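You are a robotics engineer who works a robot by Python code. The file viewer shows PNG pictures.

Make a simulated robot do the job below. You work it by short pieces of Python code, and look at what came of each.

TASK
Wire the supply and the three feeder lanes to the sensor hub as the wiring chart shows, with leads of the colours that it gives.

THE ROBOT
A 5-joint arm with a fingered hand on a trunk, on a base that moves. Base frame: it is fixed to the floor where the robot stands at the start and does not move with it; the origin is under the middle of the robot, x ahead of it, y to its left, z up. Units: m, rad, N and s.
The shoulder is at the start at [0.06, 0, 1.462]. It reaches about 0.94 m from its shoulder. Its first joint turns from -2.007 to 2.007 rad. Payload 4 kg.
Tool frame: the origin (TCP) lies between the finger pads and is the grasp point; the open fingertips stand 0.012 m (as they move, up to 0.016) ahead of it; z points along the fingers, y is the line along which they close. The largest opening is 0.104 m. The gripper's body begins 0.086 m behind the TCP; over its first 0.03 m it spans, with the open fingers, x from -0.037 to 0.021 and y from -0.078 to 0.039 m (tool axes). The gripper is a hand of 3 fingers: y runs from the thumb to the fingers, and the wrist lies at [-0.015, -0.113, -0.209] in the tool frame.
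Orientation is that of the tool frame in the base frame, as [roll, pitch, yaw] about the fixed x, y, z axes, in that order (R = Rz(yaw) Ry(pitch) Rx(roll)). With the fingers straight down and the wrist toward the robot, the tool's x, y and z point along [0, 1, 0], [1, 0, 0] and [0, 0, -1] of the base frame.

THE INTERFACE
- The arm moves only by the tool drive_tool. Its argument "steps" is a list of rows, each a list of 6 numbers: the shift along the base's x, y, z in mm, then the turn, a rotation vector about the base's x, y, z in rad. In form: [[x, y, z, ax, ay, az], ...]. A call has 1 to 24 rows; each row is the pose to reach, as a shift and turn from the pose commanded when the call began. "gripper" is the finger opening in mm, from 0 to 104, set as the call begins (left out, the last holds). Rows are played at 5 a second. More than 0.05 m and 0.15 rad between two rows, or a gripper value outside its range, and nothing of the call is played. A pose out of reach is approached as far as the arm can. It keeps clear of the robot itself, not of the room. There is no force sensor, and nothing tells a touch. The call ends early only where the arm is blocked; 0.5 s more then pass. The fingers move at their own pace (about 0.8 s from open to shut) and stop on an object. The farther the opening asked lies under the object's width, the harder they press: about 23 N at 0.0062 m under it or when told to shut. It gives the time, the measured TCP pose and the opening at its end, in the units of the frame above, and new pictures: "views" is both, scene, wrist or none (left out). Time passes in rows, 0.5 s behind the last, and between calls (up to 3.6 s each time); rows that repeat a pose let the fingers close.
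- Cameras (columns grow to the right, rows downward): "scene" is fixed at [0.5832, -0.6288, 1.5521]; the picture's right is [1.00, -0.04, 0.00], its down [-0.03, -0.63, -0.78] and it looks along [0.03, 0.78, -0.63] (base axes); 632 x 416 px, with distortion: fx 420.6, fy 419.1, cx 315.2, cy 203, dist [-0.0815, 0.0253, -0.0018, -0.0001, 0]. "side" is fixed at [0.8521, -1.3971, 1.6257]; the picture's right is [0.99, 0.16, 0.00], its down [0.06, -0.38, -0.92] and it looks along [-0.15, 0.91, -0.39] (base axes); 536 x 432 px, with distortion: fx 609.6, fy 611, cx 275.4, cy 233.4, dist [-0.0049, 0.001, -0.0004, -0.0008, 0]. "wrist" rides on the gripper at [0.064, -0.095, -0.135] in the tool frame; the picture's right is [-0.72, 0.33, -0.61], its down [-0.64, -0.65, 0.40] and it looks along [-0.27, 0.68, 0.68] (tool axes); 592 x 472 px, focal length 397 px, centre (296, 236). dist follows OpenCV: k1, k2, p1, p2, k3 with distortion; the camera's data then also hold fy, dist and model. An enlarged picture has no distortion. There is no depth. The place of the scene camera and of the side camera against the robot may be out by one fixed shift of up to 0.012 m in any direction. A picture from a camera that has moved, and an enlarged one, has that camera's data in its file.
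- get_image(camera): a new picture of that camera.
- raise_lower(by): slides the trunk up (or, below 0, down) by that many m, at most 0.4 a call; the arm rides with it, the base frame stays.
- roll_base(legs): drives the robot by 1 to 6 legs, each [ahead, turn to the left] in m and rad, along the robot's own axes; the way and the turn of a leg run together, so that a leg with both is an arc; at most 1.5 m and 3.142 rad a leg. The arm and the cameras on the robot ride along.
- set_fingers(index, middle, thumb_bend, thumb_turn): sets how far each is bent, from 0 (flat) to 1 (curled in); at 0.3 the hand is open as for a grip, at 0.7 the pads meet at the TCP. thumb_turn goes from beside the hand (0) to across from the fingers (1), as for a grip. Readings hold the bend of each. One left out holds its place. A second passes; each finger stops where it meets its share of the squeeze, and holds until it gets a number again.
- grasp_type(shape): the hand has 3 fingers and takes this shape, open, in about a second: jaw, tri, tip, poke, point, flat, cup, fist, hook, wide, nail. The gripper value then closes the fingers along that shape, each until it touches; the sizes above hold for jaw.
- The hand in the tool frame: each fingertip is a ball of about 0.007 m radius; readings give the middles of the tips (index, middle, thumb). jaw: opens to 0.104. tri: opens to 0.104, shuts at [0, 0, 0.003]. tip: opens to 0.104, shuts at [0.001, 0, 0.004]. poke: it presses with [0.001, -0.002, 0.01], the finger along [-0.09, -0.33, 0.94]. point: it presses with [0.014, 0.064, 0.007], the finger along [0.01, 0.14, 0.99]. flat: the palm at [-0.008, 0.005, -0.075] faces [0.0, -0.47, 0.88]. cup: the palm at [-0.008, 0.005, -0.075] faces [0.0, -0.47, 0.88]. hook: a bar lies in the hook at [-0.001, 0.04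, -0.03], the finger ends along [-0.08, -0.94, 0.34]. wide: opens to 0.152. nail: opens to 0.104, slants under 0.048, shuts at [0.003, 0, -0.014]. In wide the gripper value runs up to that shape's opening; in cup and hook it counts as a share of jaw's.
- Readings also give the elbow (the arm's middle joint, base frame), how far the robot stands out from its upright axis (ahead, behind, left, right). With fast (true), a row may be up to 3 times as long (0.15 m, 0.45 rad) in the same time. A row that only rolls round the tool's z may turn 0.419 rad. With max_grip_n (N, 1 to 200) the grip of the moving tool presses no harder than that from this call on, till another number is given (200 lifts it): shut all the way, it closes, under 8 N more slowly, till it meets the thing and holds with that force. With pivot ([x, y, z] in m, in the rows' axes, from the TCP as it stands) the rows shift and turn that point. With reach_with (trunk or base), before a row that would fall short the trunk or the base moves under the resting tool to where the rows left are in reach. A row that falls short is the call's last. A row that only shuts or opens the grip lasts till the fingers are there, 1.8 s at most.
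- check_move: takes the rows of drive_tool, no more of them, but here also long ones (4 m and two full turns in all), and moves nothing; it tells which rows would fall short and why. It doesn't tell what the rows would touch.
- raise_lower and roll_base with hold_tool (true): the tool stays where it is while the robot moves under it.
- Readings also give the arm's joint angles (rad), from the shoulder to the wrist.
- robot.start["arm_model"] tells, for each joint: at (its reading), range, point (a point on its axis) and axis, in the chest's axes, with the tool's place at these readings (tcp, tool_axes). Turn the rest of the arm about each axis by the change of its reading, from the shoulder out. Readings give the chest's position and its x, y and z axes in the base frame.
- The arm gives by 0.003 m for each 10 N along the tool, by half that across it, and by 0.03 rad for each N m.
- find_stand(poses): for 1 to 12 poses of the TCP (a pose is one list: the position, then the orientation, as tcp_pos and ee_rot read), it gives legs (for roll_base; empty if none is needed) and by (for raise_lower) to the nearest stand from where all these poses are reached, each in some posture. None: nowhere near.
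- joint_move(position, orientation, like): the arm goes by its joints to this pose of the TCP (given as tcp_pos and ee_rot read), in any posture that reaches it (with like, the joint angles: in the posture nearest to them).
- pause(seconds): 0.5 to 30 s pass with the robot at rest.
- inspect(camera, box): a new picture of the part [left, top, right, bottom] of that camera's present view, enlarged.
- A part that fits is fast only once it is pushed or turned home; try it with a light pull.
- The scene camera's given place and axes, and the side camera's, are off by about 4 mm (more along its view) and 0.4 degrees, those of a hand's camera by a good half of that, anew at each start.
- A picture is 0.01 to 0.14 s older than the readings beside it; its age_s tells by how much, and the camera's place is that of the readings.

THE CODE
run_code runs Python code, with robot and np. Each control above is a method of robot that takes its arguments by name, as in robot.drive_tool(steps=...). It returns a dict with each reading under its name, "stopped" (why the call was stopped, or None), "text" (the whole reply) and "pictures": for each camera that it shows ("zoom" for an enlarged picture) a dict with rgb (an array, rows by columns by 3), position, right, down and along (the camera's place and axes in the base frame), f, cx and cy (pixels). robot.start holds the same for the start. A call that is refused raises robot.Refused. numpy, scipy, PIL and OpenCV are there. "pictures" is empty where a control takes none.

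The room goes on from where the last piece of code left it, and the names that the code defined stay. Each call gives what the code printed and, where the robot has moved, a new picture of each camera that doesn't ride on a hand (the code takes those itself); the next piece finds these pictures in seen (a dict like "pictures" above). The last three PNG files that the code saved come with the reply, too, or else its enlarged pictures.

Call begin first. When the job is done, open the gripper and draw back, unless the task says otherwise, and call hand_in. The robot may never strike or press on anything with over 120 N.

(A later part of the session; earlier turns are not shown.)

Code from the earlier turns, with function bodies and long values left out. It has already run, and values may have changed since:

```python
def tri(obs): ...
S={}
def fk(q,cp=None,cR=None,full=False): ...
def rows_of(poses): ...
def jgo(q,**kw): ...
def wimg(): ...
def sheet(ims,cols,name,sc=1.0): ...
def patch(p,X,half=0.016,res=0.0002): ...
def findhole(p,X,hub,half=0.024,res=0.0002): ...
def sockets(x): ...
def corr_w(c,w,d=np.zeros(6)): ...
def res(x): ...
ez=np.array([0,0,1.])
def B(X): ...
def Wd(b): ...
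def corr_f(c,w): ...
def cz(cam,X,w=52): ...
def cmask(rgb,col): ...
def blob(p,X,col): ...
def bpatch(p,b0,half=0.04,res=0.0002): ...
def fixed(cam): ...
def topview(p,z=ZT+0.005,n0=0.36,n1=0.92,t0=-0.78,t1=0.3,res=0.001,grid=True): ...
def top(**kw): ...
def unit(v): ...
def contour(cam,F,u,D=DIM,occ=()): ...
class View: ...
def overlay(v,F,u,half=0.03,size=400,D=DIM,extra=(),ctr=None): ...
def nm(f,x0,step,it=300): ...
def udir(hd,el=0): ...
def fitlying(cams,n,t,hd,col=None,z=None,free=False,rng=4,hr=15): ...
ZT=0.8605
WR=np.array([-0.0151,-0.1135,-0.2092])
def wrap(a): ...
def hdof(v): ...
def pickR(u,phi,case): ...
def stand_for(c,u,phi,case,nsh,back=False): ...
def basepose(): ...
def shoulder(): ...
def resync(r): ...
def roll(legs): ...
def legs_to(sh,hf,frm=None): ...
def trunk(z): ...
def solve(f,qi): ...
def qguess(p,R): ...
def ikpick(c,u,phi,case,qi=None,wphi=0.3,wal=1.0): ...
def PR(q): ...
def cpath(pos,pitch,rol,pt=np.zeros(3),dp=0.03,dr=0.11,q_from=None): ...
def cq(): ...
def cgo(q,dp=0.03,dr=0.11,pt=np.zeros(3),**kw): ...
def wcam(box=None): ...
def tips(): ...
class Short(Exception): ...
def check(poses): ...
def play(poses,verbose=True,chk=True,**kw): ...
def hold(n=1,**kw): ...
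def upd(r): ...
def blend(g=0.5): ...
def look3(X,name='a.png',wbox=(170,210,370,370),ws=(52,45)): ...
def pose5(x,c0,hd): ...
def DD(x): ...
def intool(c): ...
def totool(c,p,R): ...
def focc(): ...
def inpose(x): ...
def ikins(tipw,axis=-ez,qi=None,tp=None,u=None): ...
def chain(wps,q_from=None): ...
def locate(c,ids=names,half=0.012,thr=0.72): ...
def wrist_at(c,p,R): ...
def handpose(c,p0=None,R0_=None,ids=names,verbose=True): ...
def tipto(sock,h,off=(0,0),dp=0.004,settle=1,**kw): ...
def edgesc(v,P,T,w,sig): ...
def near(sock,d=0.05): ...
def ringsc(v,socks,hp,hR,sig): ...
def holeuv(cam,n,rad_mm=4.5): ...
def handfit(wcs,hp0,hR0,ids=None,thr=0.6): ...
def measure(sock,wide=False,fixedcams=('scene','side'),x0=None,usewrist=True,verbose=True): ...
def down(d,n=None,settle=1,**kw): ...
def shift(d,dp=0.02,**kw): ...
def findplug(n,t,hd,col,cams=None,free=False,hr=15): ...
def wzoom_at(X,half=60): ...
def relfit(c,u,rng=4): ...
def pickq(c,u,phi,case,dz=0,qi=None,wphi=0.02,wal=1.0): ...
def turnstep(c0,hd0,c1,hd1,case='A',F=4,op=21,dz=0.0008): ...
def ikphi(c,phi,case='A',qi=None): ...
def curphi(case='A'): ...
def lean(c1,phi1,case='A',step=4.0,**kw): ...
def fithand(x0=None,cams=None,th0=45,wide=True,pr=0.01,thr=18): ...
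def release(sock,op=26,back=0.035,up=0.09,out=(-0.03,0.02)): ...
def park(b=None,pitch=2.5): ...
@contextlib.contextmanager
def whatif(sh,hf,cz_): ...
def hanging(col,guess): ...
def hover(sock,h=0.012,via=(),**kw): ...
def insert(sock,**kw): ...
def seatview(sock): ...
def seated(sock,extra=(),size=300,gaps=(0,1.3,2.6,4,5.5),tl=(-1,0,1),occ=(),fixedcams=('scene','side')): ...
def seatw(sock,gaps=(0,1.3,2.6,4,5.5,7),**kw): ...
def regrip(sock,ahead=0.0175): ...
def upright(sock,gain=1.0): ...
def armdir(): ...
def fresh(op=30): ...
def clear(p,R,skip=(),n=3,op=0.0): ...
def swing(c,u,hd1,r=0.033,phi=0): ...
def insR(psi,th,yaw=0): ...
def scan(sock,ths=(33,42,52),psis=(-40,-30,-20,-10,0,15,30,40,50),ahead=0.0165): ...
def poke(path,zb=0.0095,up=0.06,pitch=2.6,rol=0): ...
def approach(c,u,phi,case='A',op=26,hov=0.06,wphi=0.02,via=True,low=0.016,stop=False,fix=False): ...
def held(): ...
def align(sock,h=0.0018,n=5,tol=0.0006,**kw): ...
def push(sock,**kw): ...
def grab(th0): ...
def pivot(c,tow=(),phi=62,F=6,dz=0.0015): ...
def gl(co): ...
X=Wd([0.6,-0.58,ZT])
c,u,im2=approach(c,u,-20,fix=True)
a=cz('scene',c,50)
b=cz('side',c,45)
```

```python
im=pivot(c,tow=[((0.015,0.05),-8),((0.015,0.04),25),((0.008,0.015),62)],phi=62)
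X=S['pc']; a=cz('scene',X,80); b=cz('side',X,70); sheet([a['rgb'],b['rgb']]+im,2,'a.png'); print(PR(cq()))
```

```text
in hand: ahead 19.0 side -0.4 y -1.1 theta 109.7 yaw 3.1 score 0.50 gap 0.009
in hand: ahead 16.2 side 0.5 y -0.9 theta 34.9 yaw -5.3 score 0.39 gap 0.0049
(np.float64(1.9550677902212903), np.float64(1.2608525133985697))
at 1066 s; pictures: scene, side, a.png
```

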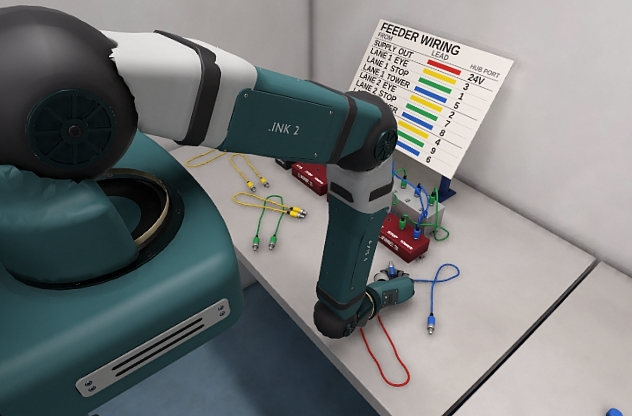

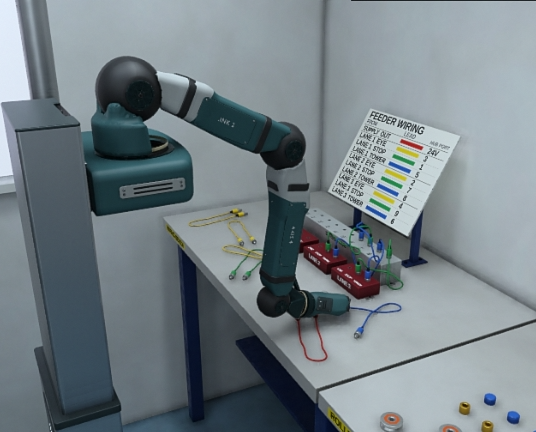

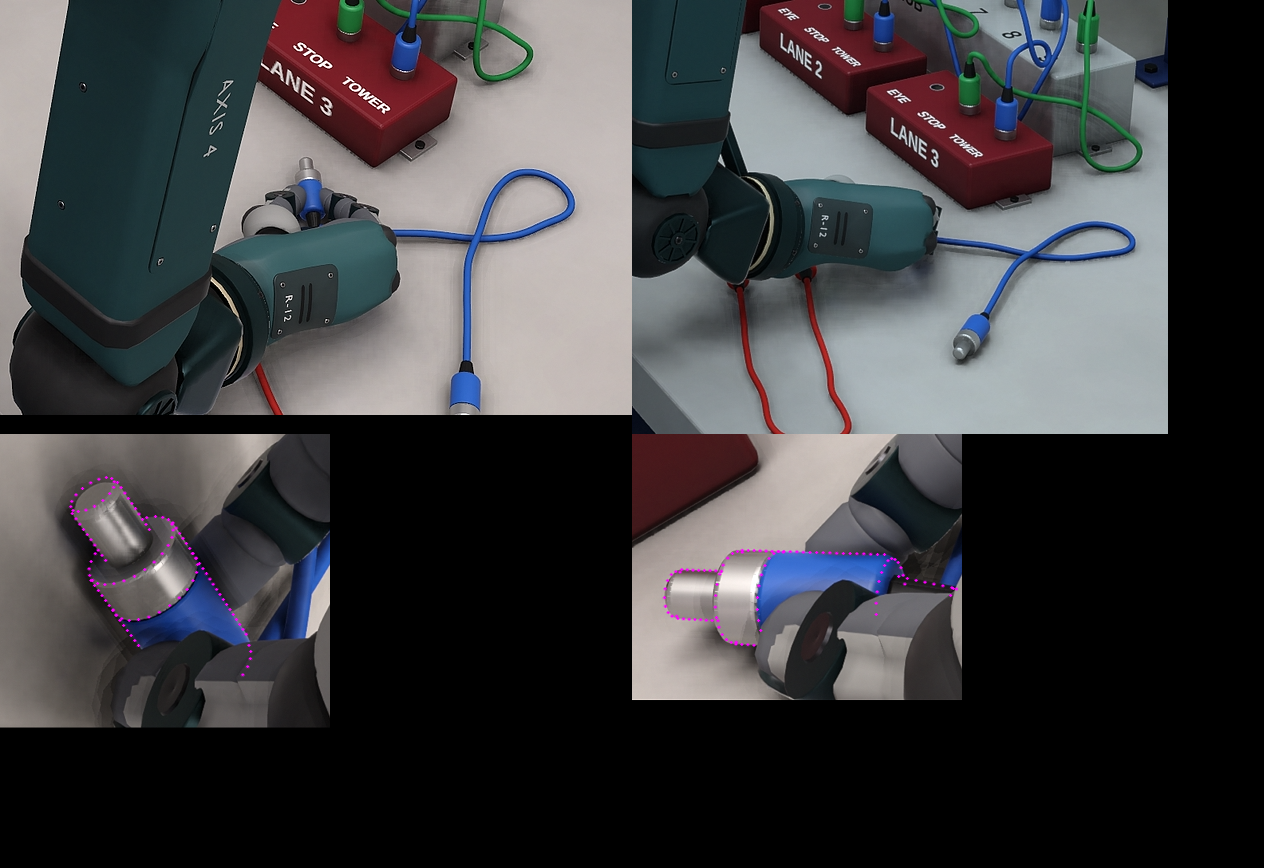

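```python
shift([0,0,0.03],verbose=False)
play(chain([((0.62,-0.50,1.0),2.15,0.6),((0.60,-0.57,1.13),2.4,-0.1),((0.585,-0.61,1.21),2.55,-0.6,0.02),((0.58,-0.61,1.27),2.6,-0.85,0.015)]))
im=fithand(S['hx'],thr=12)
X=Wd([0.58,-0.61,1.05]); a=cz('scene',X,170); b=cz('side',X,120); sheet([a['rgb'],b['rgb']]+im,2,'a.png')
```

```text
t 1072.0 pB [ 0.5811 -0.609   1.2707] err mm [1.1 1.  0.7] rot [ 0.003 -0.001 -0.005] q [ 0.089  0.316  2.222  0.059 -0.845] gap 0.0043 cz 1.45
in hand: ahead 17.0 side 1.2 y -1.4 theta 35.1 yaw -4.3 score 0.43 gap 0.0043
at 1076 s; pictures: scene, side, a.png
```

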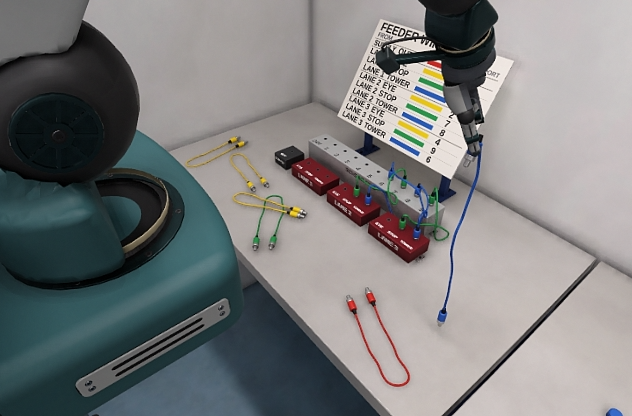

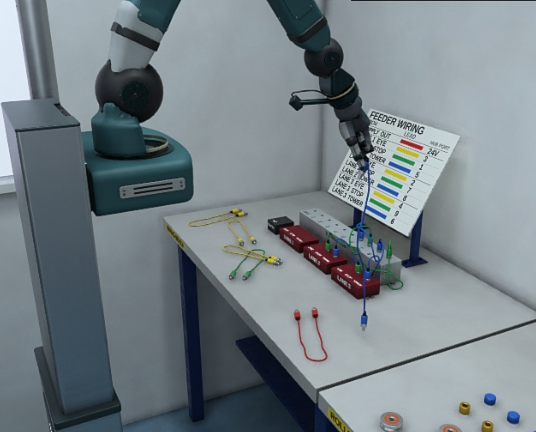

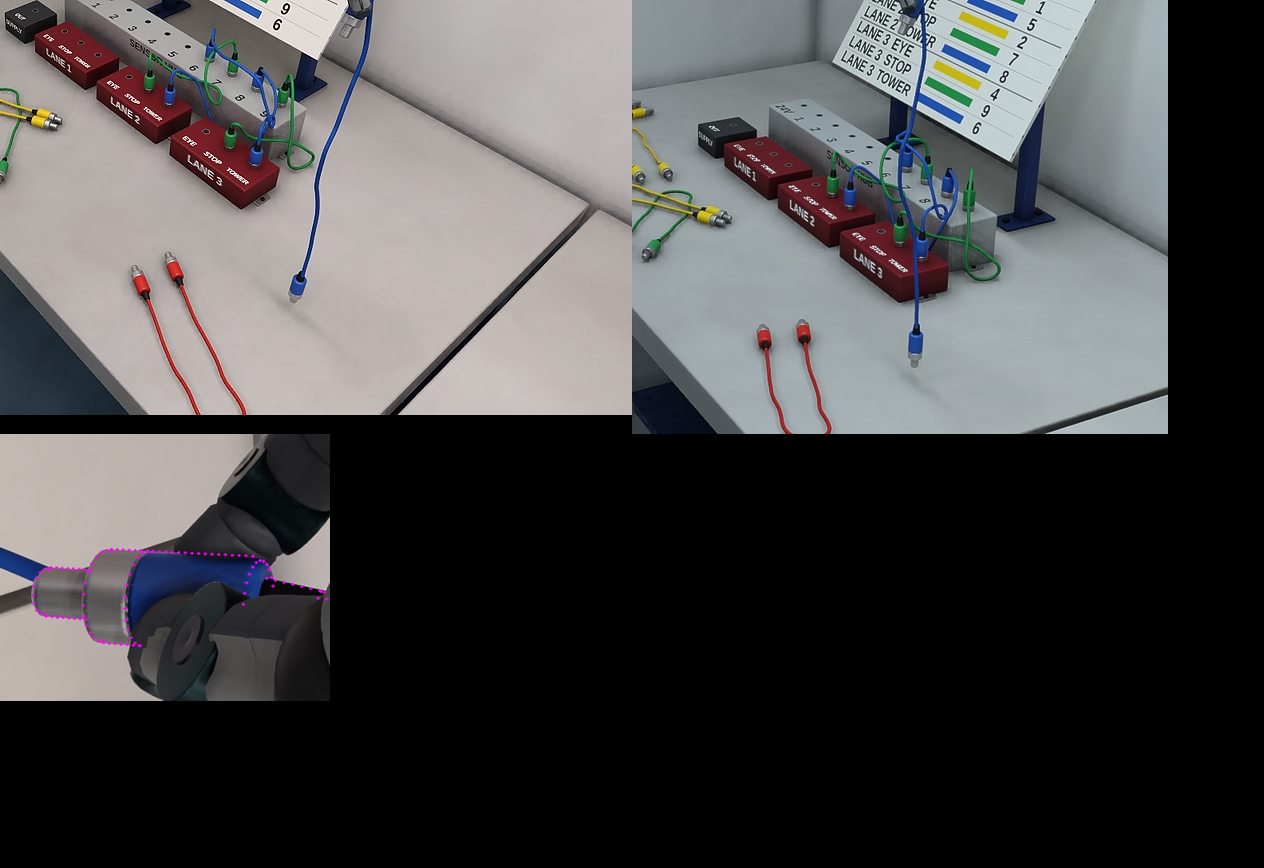

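```python
X,e=tri([(a,(295,301)),(b,(282,366))]); print(B(X),e,'off',B(X-S['pc']))
play(chain([((0.585,-0.45,1.29),2.55,-0.85,0.02),((0.585,-0.245,1.28),2.5,-0.85,0.015)])); hold(6)
X=Wd([0.59,-0.25,0.92]); a=cz('scene',X,70); b=cz('side',X,60); sheet([a['rgb'],b['rgb']],2,'a.png')
```

```text
[ 0.6083 -0.6129  0.8732] [2.72, 2.72] off [ 0.0283 -0.0029 -0.3968]
t 1085.0 pB [ 0.5849 -0.2434  1.2794] err mm [-0.1  1.6 -0.6] rot [ 0.005  0.001 -0.003] q [-0.606  0.48   1.955  0.061 -0.845] gap 0.0043 cz 1.45
at 1087 s; pictures: scene, side, a.png
```

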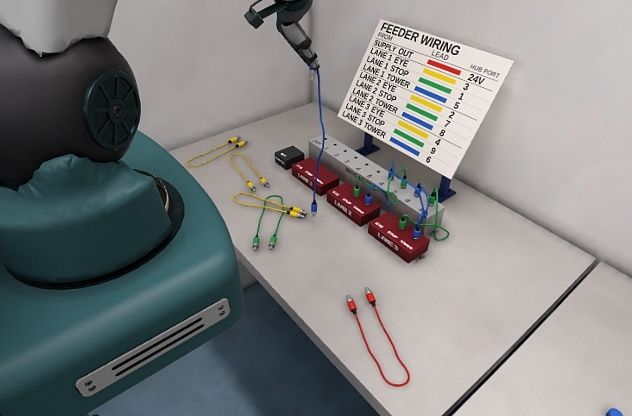

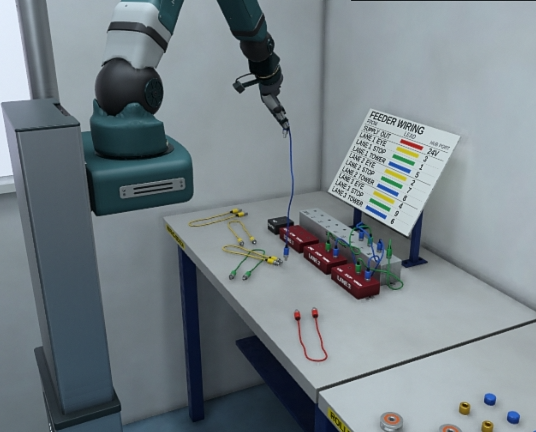

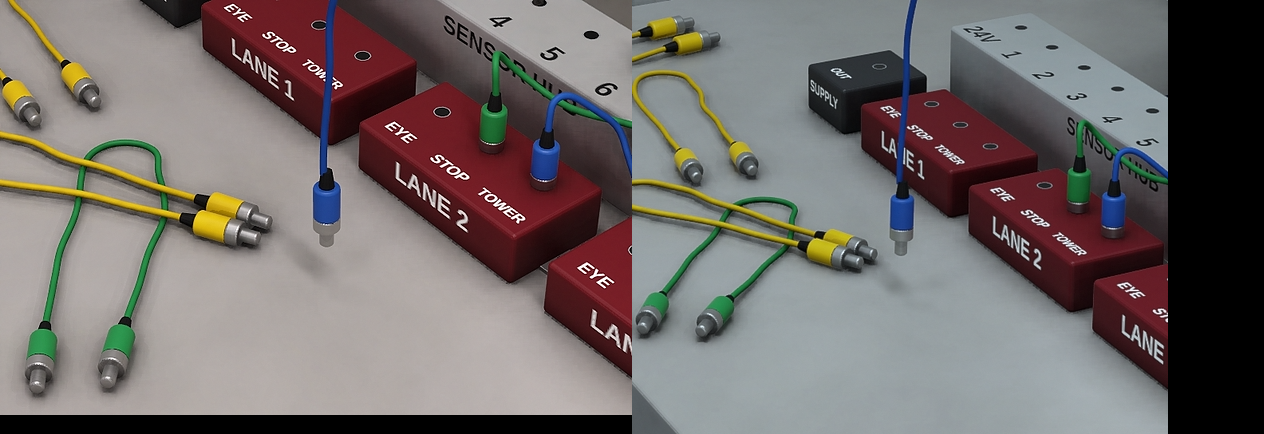

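```python
X,e=tri([(a,(326,243)),(b,(268,253))]); off=B(X-S['pc']); print(B(X),e,'off',off)
def lay(tip,hd,off,pitch=2.45,rol=-0.85):
    p0=np.array([tip[0],tip[1],ZT])-off; d=-B(udir(hd))
    play(chain([(p0+[0,0,0.012],pitch,rol,0.008)]),verbose=False); hold(3)
    play(chain([(p0+[0,0,-0.002],pitch,rol,0.005),(p0+0.03*d+[0,0,-0.009],pitch,rol,0.007),(p0+0.06*d+[0,0,-0.026],pitch,rol,0.008),(p0+0.085*d+[0,0,-0.050],pitch,rol,0.008),(p0+0.10*d+[0,0,-0.085],pitch,rol,0.012)]))
lay((0.585,-0.25),105,off)
X=Wd([0.6,-0.27,0.92]); a=cz('scene',X,70); b=cz('side',X,60); sheet([a['rgb'],b['rgb']],2,'a.png')
```

```text
[ 0.5884 -0.2588  0.8995] [2.29, 2.29] off [ 0.0034 -0.0138 -0.3805]
t 1098.3 pB [ 0.6067 -0.3318  1.1548] err mm [-0.7  1.  -1.2] rot [ 0.001 -0.001 -0.002] q [-0.447  0.733  2.047 -0.332 -0.848] gap 0.0043 cz 1.45
at 1099 s; pictures: scene, side, a.png
```

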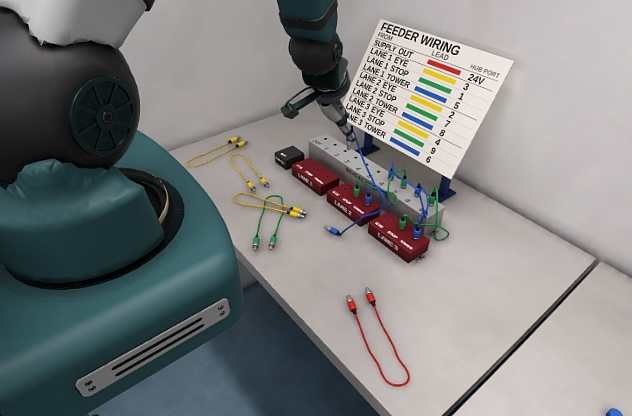

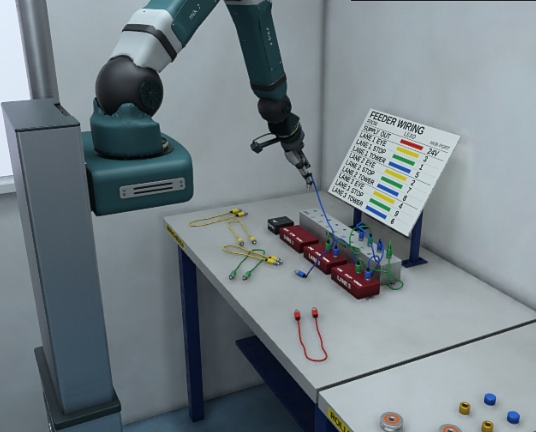

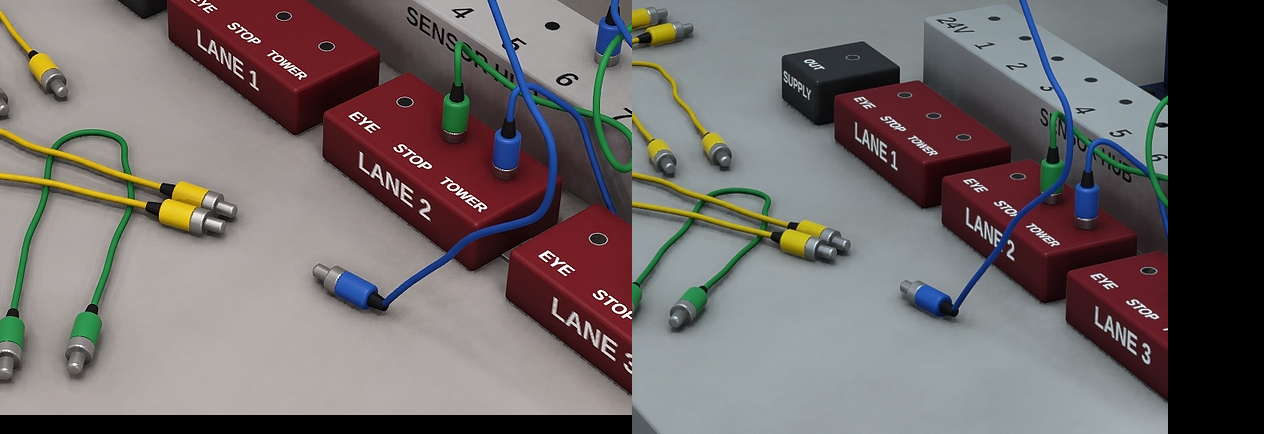

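```python
im=hover('1T',via=[((0.62,-0.25,1.11),2.4,-0.85,0.02),((0.67,-0.15,1.03),2.3,-0.85,0.02)])
X=Wd([0.67,-0.2,0.92]); a=cz('scene',X,70); b=cz('side',X,60); sheet(im,3,'a.png'); sheet([a['rgb'],b['rgb']],2,'b.png'); print(clear(S['pc'],S['Rc']))
```

```text
in hand: ahead 17.6 side -0.3 y -0.8 theta 36.5 yaw -7.5 score 0.39 gap 0.0027
 holes 9 [('1S', 0.75, 0.15), ('1T', 0.71, 0.19), ('1S', 0.81, 0.09), ('1T', 0.81, 0.01)] sd [0.21 0.1  0.16]
ahead 17.1 side 0.7 y -1.1 th 36.8 yaw -6.8 scores [0.32 0.18 0.24] hand-cmd [1.7 3.4 0. ] | TIP [ 1.07  1.98 11.37] tilt [0.  0.9] gap 0.0026
[(32, 'ttip', 'lane'), (40, 'itip', 'hub'), (46, 'ttip', 'lane')]
at 1104 s; pictures: scene, side, a.png, b.png
```

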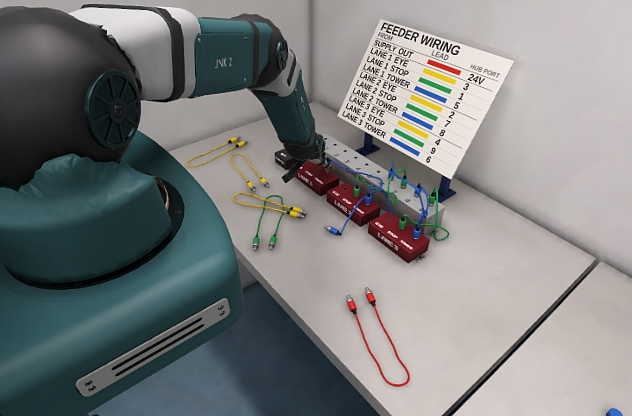

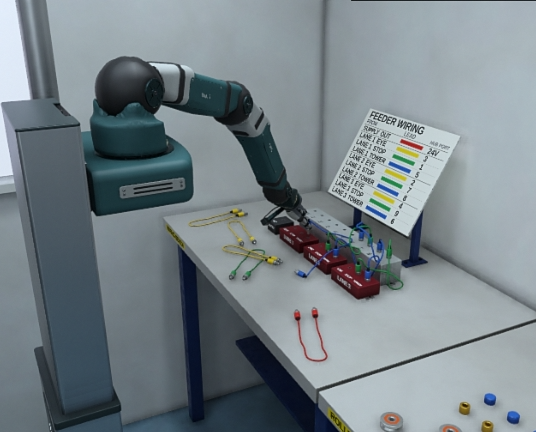

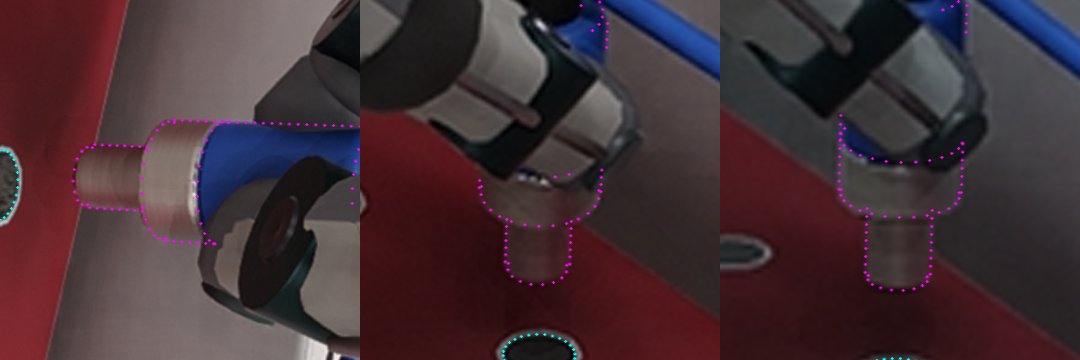

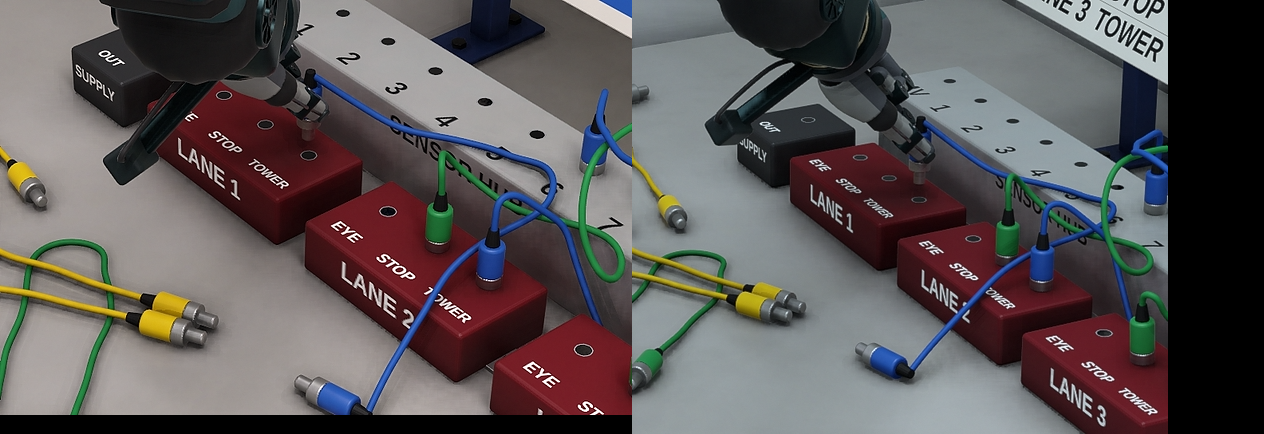

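```python
def held():
    t_=tips(); return 0.0005<S['gap']<0.0145 and t_[0,1]-t_[2,1]>0.0155
print(np.round(tips()*1000,1))
ok,im=insert('1T'); sheet(im,3,'a.png')
```

```text
[[  0.9   8.3   3.8]
 [ -9.4  -1.8 -59.2]
 [ -1.4  -9.2   3. ]]
 holes 5 [('1S', 0.73, 0.13), ('1S', 0.79, 0.07), ('1T', 0.63, 0.03)] sd [0.48 0.21 0.3 ]
ahead 17.1 side 0.8 y -1.2 th 37.2 yaw -7.2 scores [0.3  0.15 0.24] hand-cmd [0.6 2.9 0.4] | TIP [-1.33 -0.71  2.24] tilt [-0.6 -0.2] gap 0.0026
 holes 9 [('24V', 0.68, 1.75), ('1S', 0.72, 0.1), ('1T', 0.62, 0.15), ('24V', 0.72, 1.91), ('3', 0.82, 0.63), ('1S', 0.76, 0.07), ('1T', 0.65, 0.07)] sd [0.48 0.22 0.28]
ahead 17.3 side 0.7 y -1.1 th 37.4 yaw -7.4 scores [0.31 0.16 0.23] hand-cmd [0.2 3.1 1.2] | TIP [-0.68  0.11  2.49] tilt [-0.3 -0.2] gap 0.0026
1T collar gap mm 9.37 tilt 0.5 -0.4 off -0.1 -0.5 score 0.19
 holes 5 hand-cmd [-0.   2.4  2.5] tips [[0.9, 8.3, 3.8], [-1.4, -9.2, 3.0]]
1T collar gap mm 6.08 tilt 0.8 -2.5 off -0.1 -0.3 score 0.18
 holes 5 hand-cmd [0.2 3.8 3.3] tips [[1.3, 7.4, 4.2], [-2.3, -8.0, 1.9]]
Traceback (most recent call last):
  File "code143", line 4, in <module>
    ok,im=insert('1T'); sheet(im,3,'a.png')
          ~~~~~~^^^^^^
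  File "code59", line 4, in insert
    ok,im2=push(sock,**kw); im+=im2
           ~~~~^^^^^^^^^^^
  File "code99", line 17, in push
    upright(sock,0.6); shift(-d*ez-0.17*d*armdir(),dp=0.002,verbose=False); hold(1); tot+=d; im=seatw(sock,gaps=(0,1.3,2.6,4,5.5,7,8.5),**kw); assert held(),'lost'
                                                                                                                                                      ~~~~^^
AssertionError: lost
at 1110 s; pictures: scene, side, 1986_zoom.png, 1987_zoom.png, 1988_zoom.png
```

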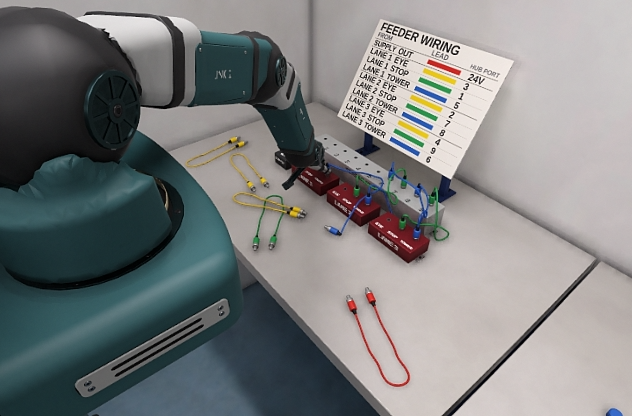

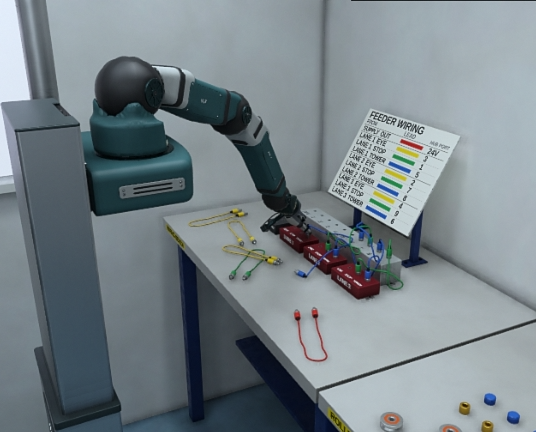

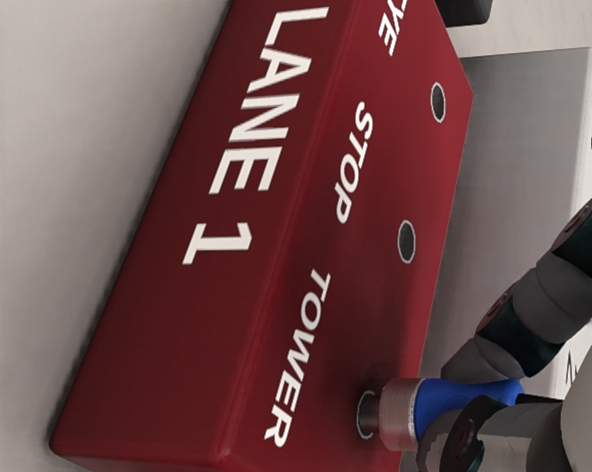

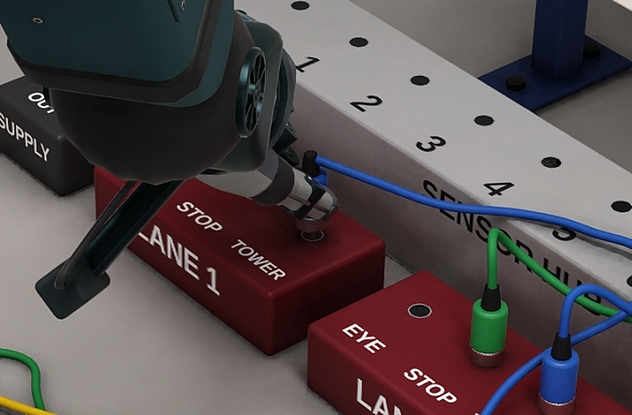

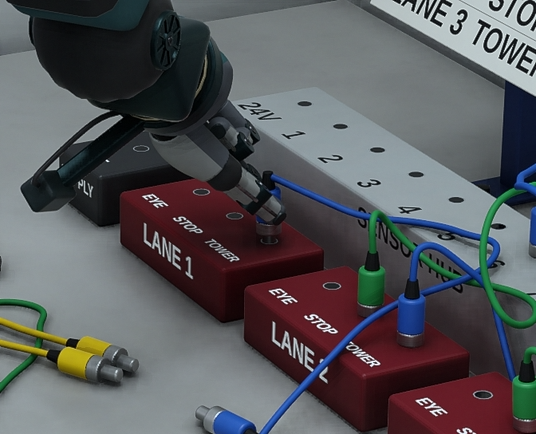

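```python
shift(0.002*ez,dp=0.002,verbose=False); hold(2,gripper=22); im=seatw('1T',gaps=(4,5.5,7,8.5)); regrip('1T',ahead=0.0185); im+=seatw('1T',gaps=(4,5.5,7,8.5)); print(S['gap'],held()); im+=fithand(th0=40,thr=9); sheet(im,3,'a.png')
```

```text
1T collar gap mm 6.21 tilt 1.2 -0.3 off 0.1 -0.2 score 0.24
 holes 5 hand-cmd [-0.1  2.3  0.7] tips [[-0.3, 19.5, 3.8], [-0.1, -19.6, 3.4]]
1T collar gap mm 5.81 tilt 1.1 -2.7 off -0.2 0.0 score 0.22
 holes 6 hand-cmd [ 1.6  3.3 -0.2] tips [[2.1, 9.9, 3.9], [-0.1, -10.9, 2.1]]
0.0105 True
in hand: ahead 18.2 side 0.3 y -1.0 theta 36.5 yaw -0.3 score 0.32 gap 0.0105
at 1115 s; pictures: scene, side, a.png
```

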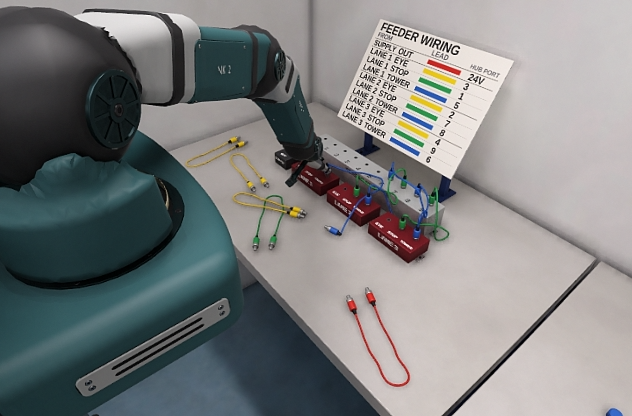

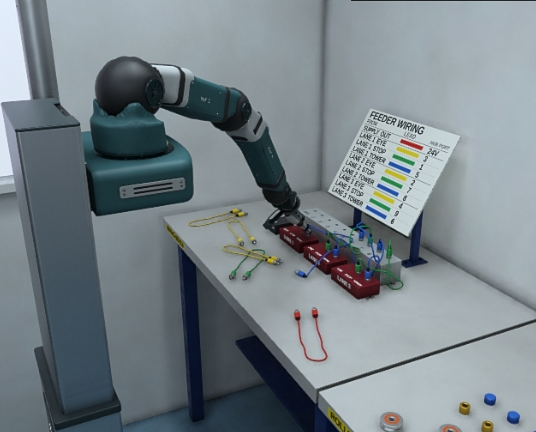

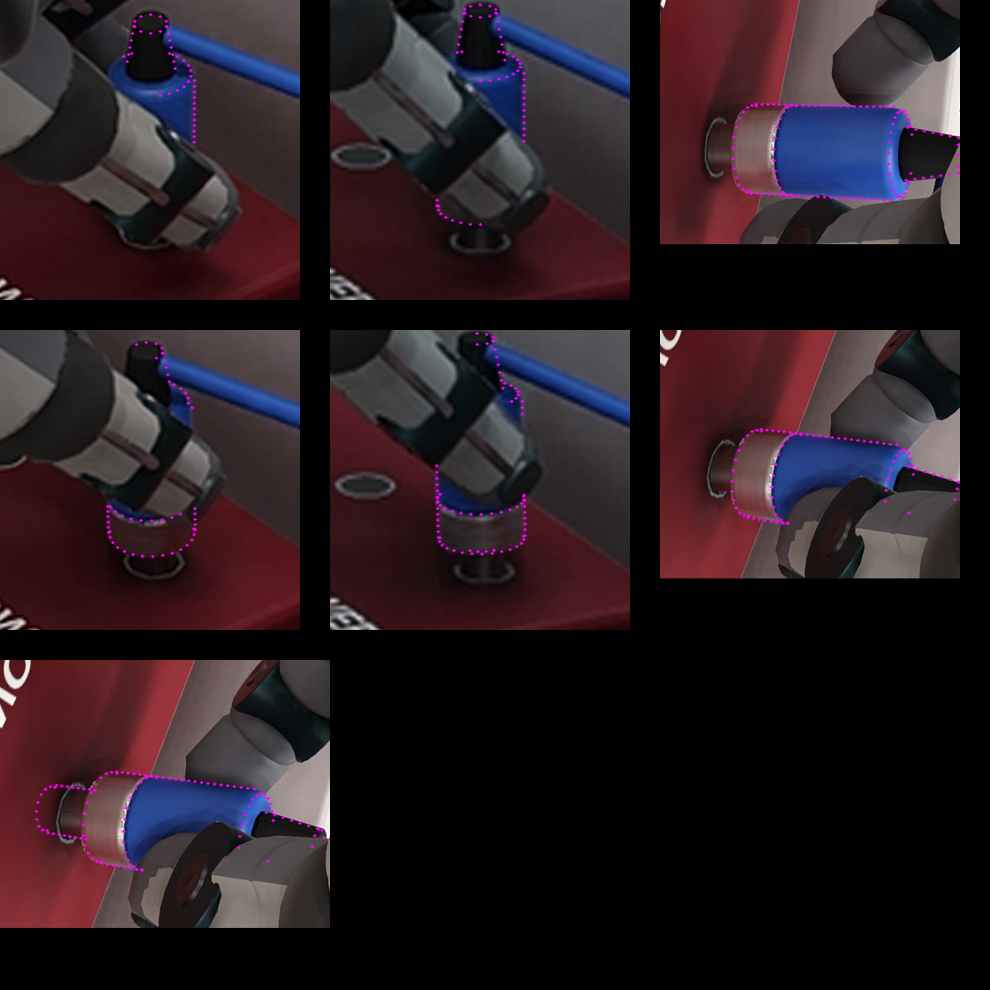

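```python
def press(sock,mx=None,**kw):
    l0=S['p'][2]-S['pc'][2]; tot=0; g0=S['sgap']*1e-3; mx=g0+0.0105 if mx is None else mx; b0=S['hp']-S['pc']; S['bias']=S['hp']-S['p']
    while tot<mx:
        upright(sock,0.6); d=min(0.005,max(S['sgap']*1e-3+0.001,0.0018)); last=S['sgap']<0.6 and tot>0
        shift(-d*ez-0.15*d*armdir(),dp=0.002,verbose=False); hold(1); tot+=d; im=seatw(sock,**kw); assert held(),'lost'
        if last or (S['sgap']<0.25 and tot>g0+0.004): break
    lag=S['p'][2]-S['pc'][2]-l0; print('lag %.1f total %.1f'%(lag*1000,tot*1000))
    d=max(lag-0.001,0.001); shift(d*ez+0.25*d*armdir(),dp=0.003,verbose=False); S['bias']=b0
    return S['sgap']<0.6,im
ok,im=press('1T'); print(ok); sheet(im,3,'a.png')
```

```text
1T collar gap mm 5.69 tilt 0.6 -2.8 off -0.0 0.2 score 0.22
 holes 6 hand-cmd [2.2 4.7 3.7] tips [[0.6, 10.5, 4.0], [-0.9, -10.1, 1.6]]
1T collar gap mm 1.17 tilt 1.0 -2.8 off -0.1 -0.0 score 0.20
 holes 6 hand-cmd [2.2 5.3 4.5] tips [[0.6, 10.5, 4.0], [-0.6, -11.1, 1.6]]
1T collar gap mm 0.31 tilt 1.1 -1.5 off -0.2 0.1 score 0.19
 holes 6 hand-cmd [3.3 6.3 4.9] tips [[0.6, 10.5, 4.0], [-0.6, -11.1, 1.6]]
1T collar gap mm 0.30 tilt 1.2 -1.1 off -0.1 -0.1 score 0.19
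 holes 5 hand-cmd [2.  5.6 7.4] tips [[0.6, 10.5, 4.0], [-0.6, -11.1, 1.6]]
lag 7.4 total 14.0
True
at 1122 s; pictures: scene, side, a.png
```

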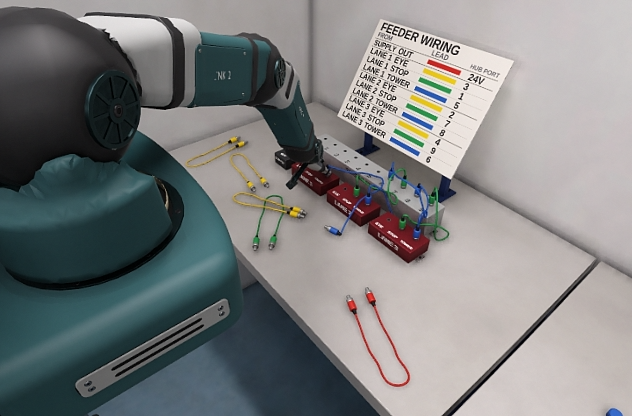

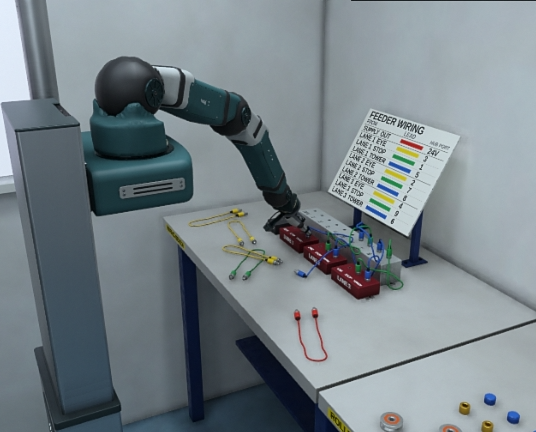

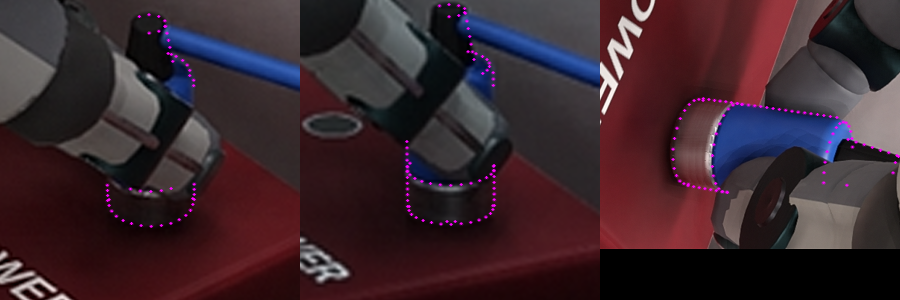

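```python
hold(2,gripper=26); im=seatw('1T'); release('1T',back=0.035,up=0.10,out=(-0.04,0.03))
c,u,im2=findplug(0.58,-0.285,105,'b',free=True,hr=24)
for ph in (20,10,0,-10):
    q=ikphi(c,ph,'A',ikpick(c,u,ph,'A',wphi=0.02)[0]); p,R=fk(q); print(ph,q,np.degrees(np.arcsin(R[:,1]@u)),clear(p,R,op=0.01,n=2))
X=Wd([0.67,-0.22,0.92]); a=cz('scene',X,70); b=cz('side',X,60); sheet(im+im2,3,'a.png'); sheet([a['rgb'],b['rgb']],2,'b.png')
```

```text
1T collar gap mm 0.52 tilt 1.5 0.3 off -0.1 -0.2 score 0.22
 holes 5 hand-cmd [0.6 3.1 0.8] tips [[0.3, 20.6, 4.1], [-0.2, -21.0, 3.0]]
plug centre [ 0.6043 -0.306   0.8683] hd 96.0 el 0.1 score 0.13
20 [-0.4023  1.5709  1.4797 -0.6311  0.5437] -6.449986273336703 [(19, 'ipip', 'lane'), (29, 'ipip', 'lane')]
10 [-0.4155  1.5459  1.4567 -0.5267  0.2847] 5.744224643024979 [(19, 'ipip', 'lane'), (36, 'mpip', 'lane')]
0 [-0.4336  1.5354  1.4414 -0.4809 -0.0003] 19.757871666482284 [(24, 'ipip', 'lane'), (45, 'mpip', 'lane')]
-10 [-0.454   1.5355  1.4463 -0.5059 -0.2853] 33.90143090859525 [(33, 'ipip', 'lane'), (57, 'mpip', 'lane')]
at 1126 s; pictures: scene, side, a.png, b.png
```

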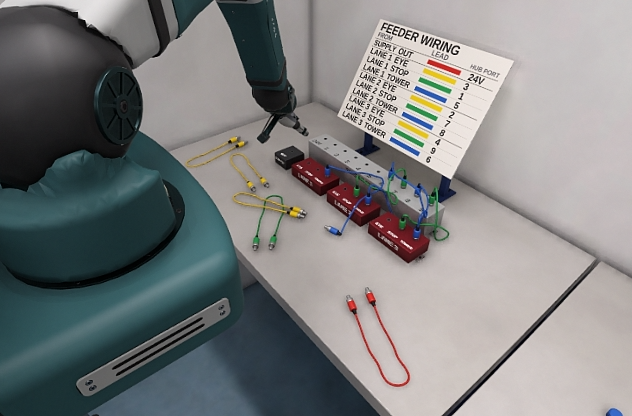

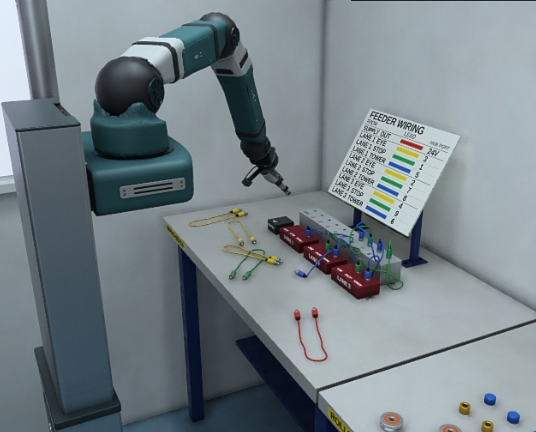

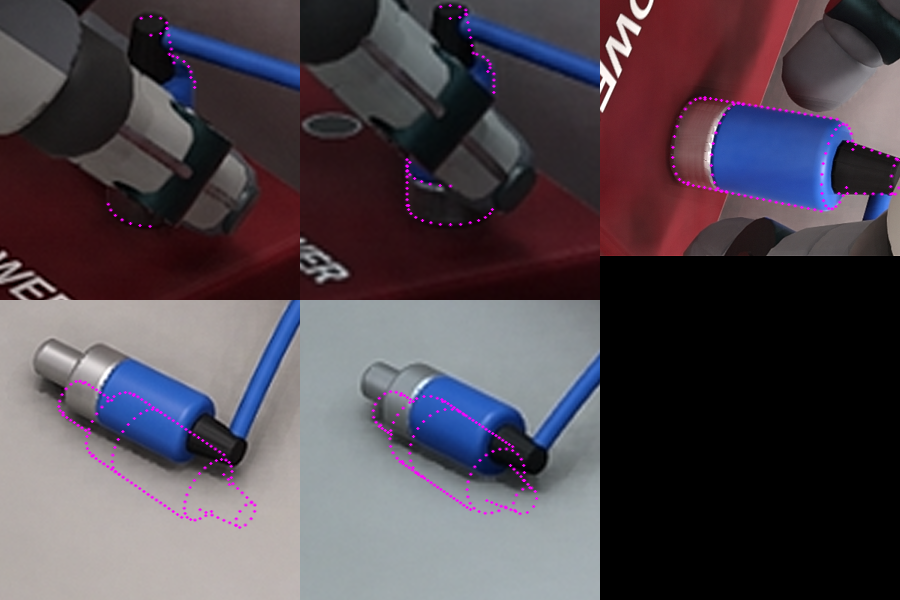

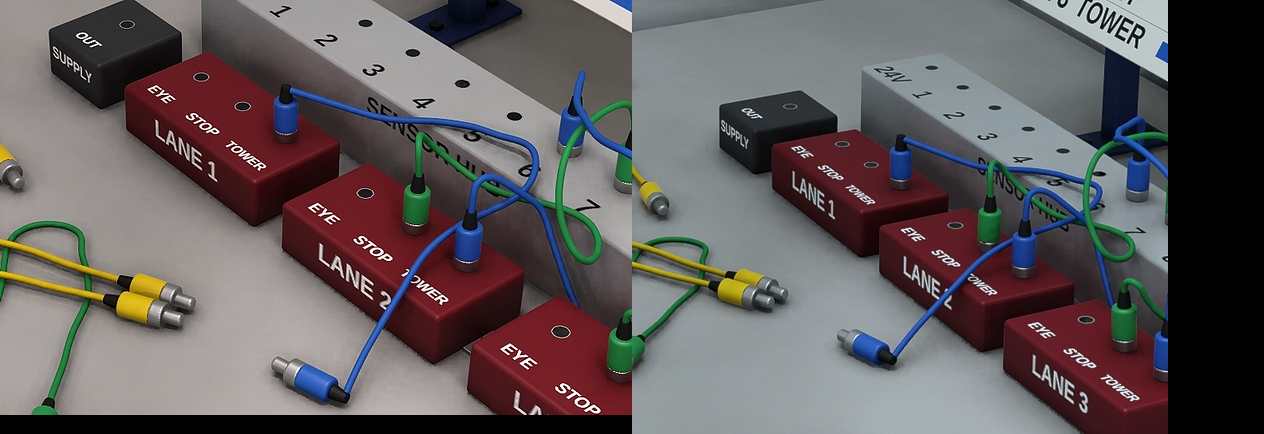

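```python
X=tri([(a,(314,383)),(b,(868-632,349))])[0]; print(B(X)); c,u,im2=findplug(*B(X)[:2],105,None,hr=24)
def bestphi(c,u,rng=range(-26,56,2),back=False,qi=None):
    o=[]
    for ph in rng:
        try:
            q=ikphi(c,ph,'A',ikpick(c,u,ph,'A',wphi=0.02)[0] if qi is None else qi); p,R=fk(q); o.append((abs(np.degrees(np.arcsin(R[:,1]@u)))+(0 if R[:,0]@u+R[:,2]@u*np.tan(np.radians(ph))>0 else 90),ph,q,clear(p,R,op=0.01,n=1)))
        except AssertionError: pass
    b_=min(o,key=lambda x:x[0]); print('best phi',b_); return b_[1]
ph=bestphi(c,u,range(-20,30,2)); sheet(im2,2,'b.png')
```

```text
[ 0.6105 -0.2909  0.8685]
plug centre [ 0.6123 -0.2916  0.868 ] hd 104.2 el 0.0 score 0.55
best phi (np.float64(1.2748577770225167), 8, array([-0.4361,  1.5554,  1.3983, -0.4707,  0.2291]), [(12, 'ipip', 'lane')])
at 1126 s; pictures: b.png
```

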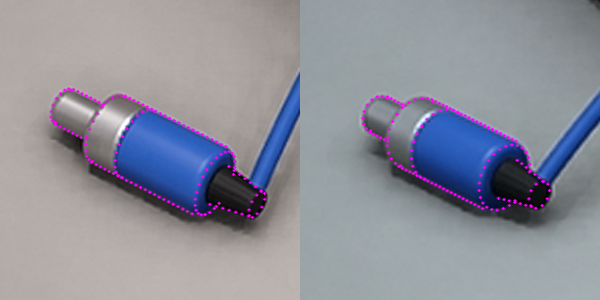

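```python
play(chain([((0.60,-0.2,1.08),2.4,-0.2)]),verbose=False); fresh(26)
c,u,im2=approach(c,u,8,op=24,fix=True)
c2,u2,sc_,im3=relfit(c,u)
a=cz('scene',c,50); b=cz('side',c,45); sheet([a['rgb'],b['rgb'],im2,im3],2,'a.png')
```

```text
{'mis': 1.3}
 wrist sees offset [-1.9 -0.6  0.2] score 0.42
{'mis': 1.1} gap 0.0254 z err 0.3
 wrist sees offset [-0.8 -0.2  0.1] score 0.49
at 1136 s; pictures: scene, side, a.png
```

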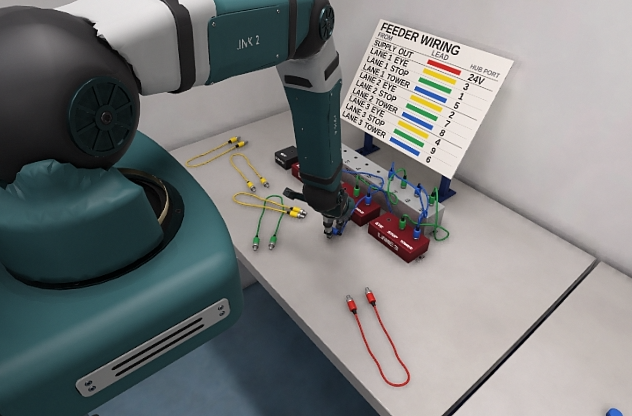

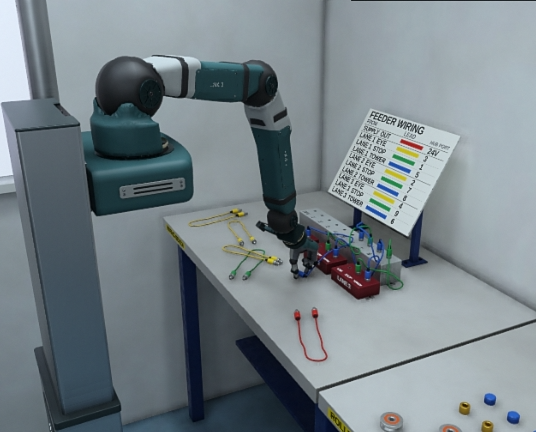

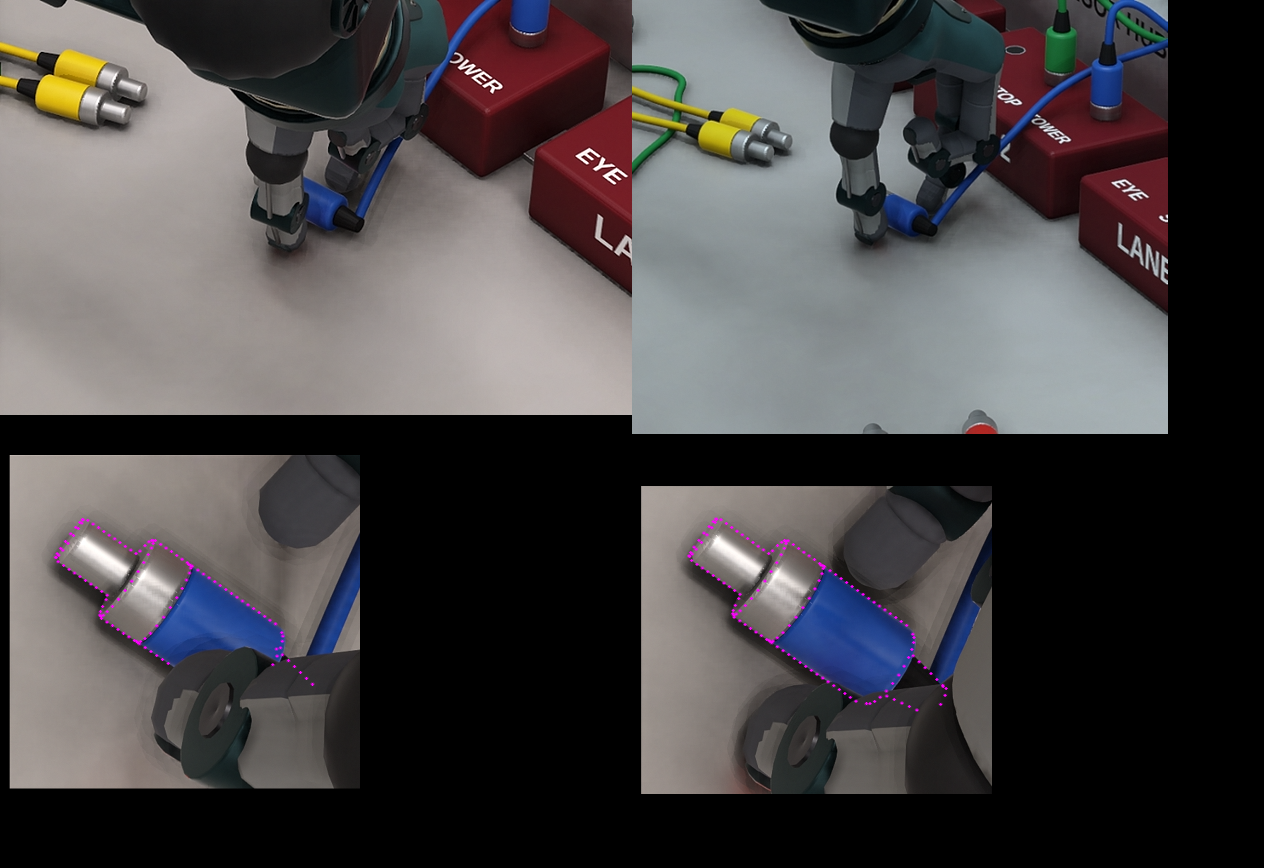

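```python
im=pivot(c,tow=[((-0.02,0.008),22),((-0.012,0.012),42),((0.0,0.008),56)],phi=56)
X=S['pc']; a=cz('scene',X+Wd([0.06,0,0]),70); b=cz('side',X+Wd([0.06,0,0]),60); sheet([a['rgb'],b['rgb']]+im,2,'a.png'); print(PR(cq()))
```

```text
in hand: ahead 17.8 side -0.7 y -1.3 theta 80.8 yaw -1.3 score 0.39 gap 0.009
in hand: ahead 16.3 side 0.9 y -1.3 theta 48.6 yaw -4.5 score 0.39 gap 0.0063
Traceback (most recent call last):
  File "code149", line 1, in <module>
    im=pivot(c,tow=[((-0.02,0.008),22),((-0.012,0.012),42),((0.0,0.008),56)],phi=56)
  File "code108", line 9, in pivot
    hold(3,gripper=0,max_grip_n=30); ims+=fithand(th0=min(th,90-phi+16),thr=12); assert held(),'odd grip'; return ims
                                                                                        ~~~~^^
AssertionError: odd grip
at 1143 s; pictures: scene, side, 2087_zoom.png, 2095_zoom.png
```

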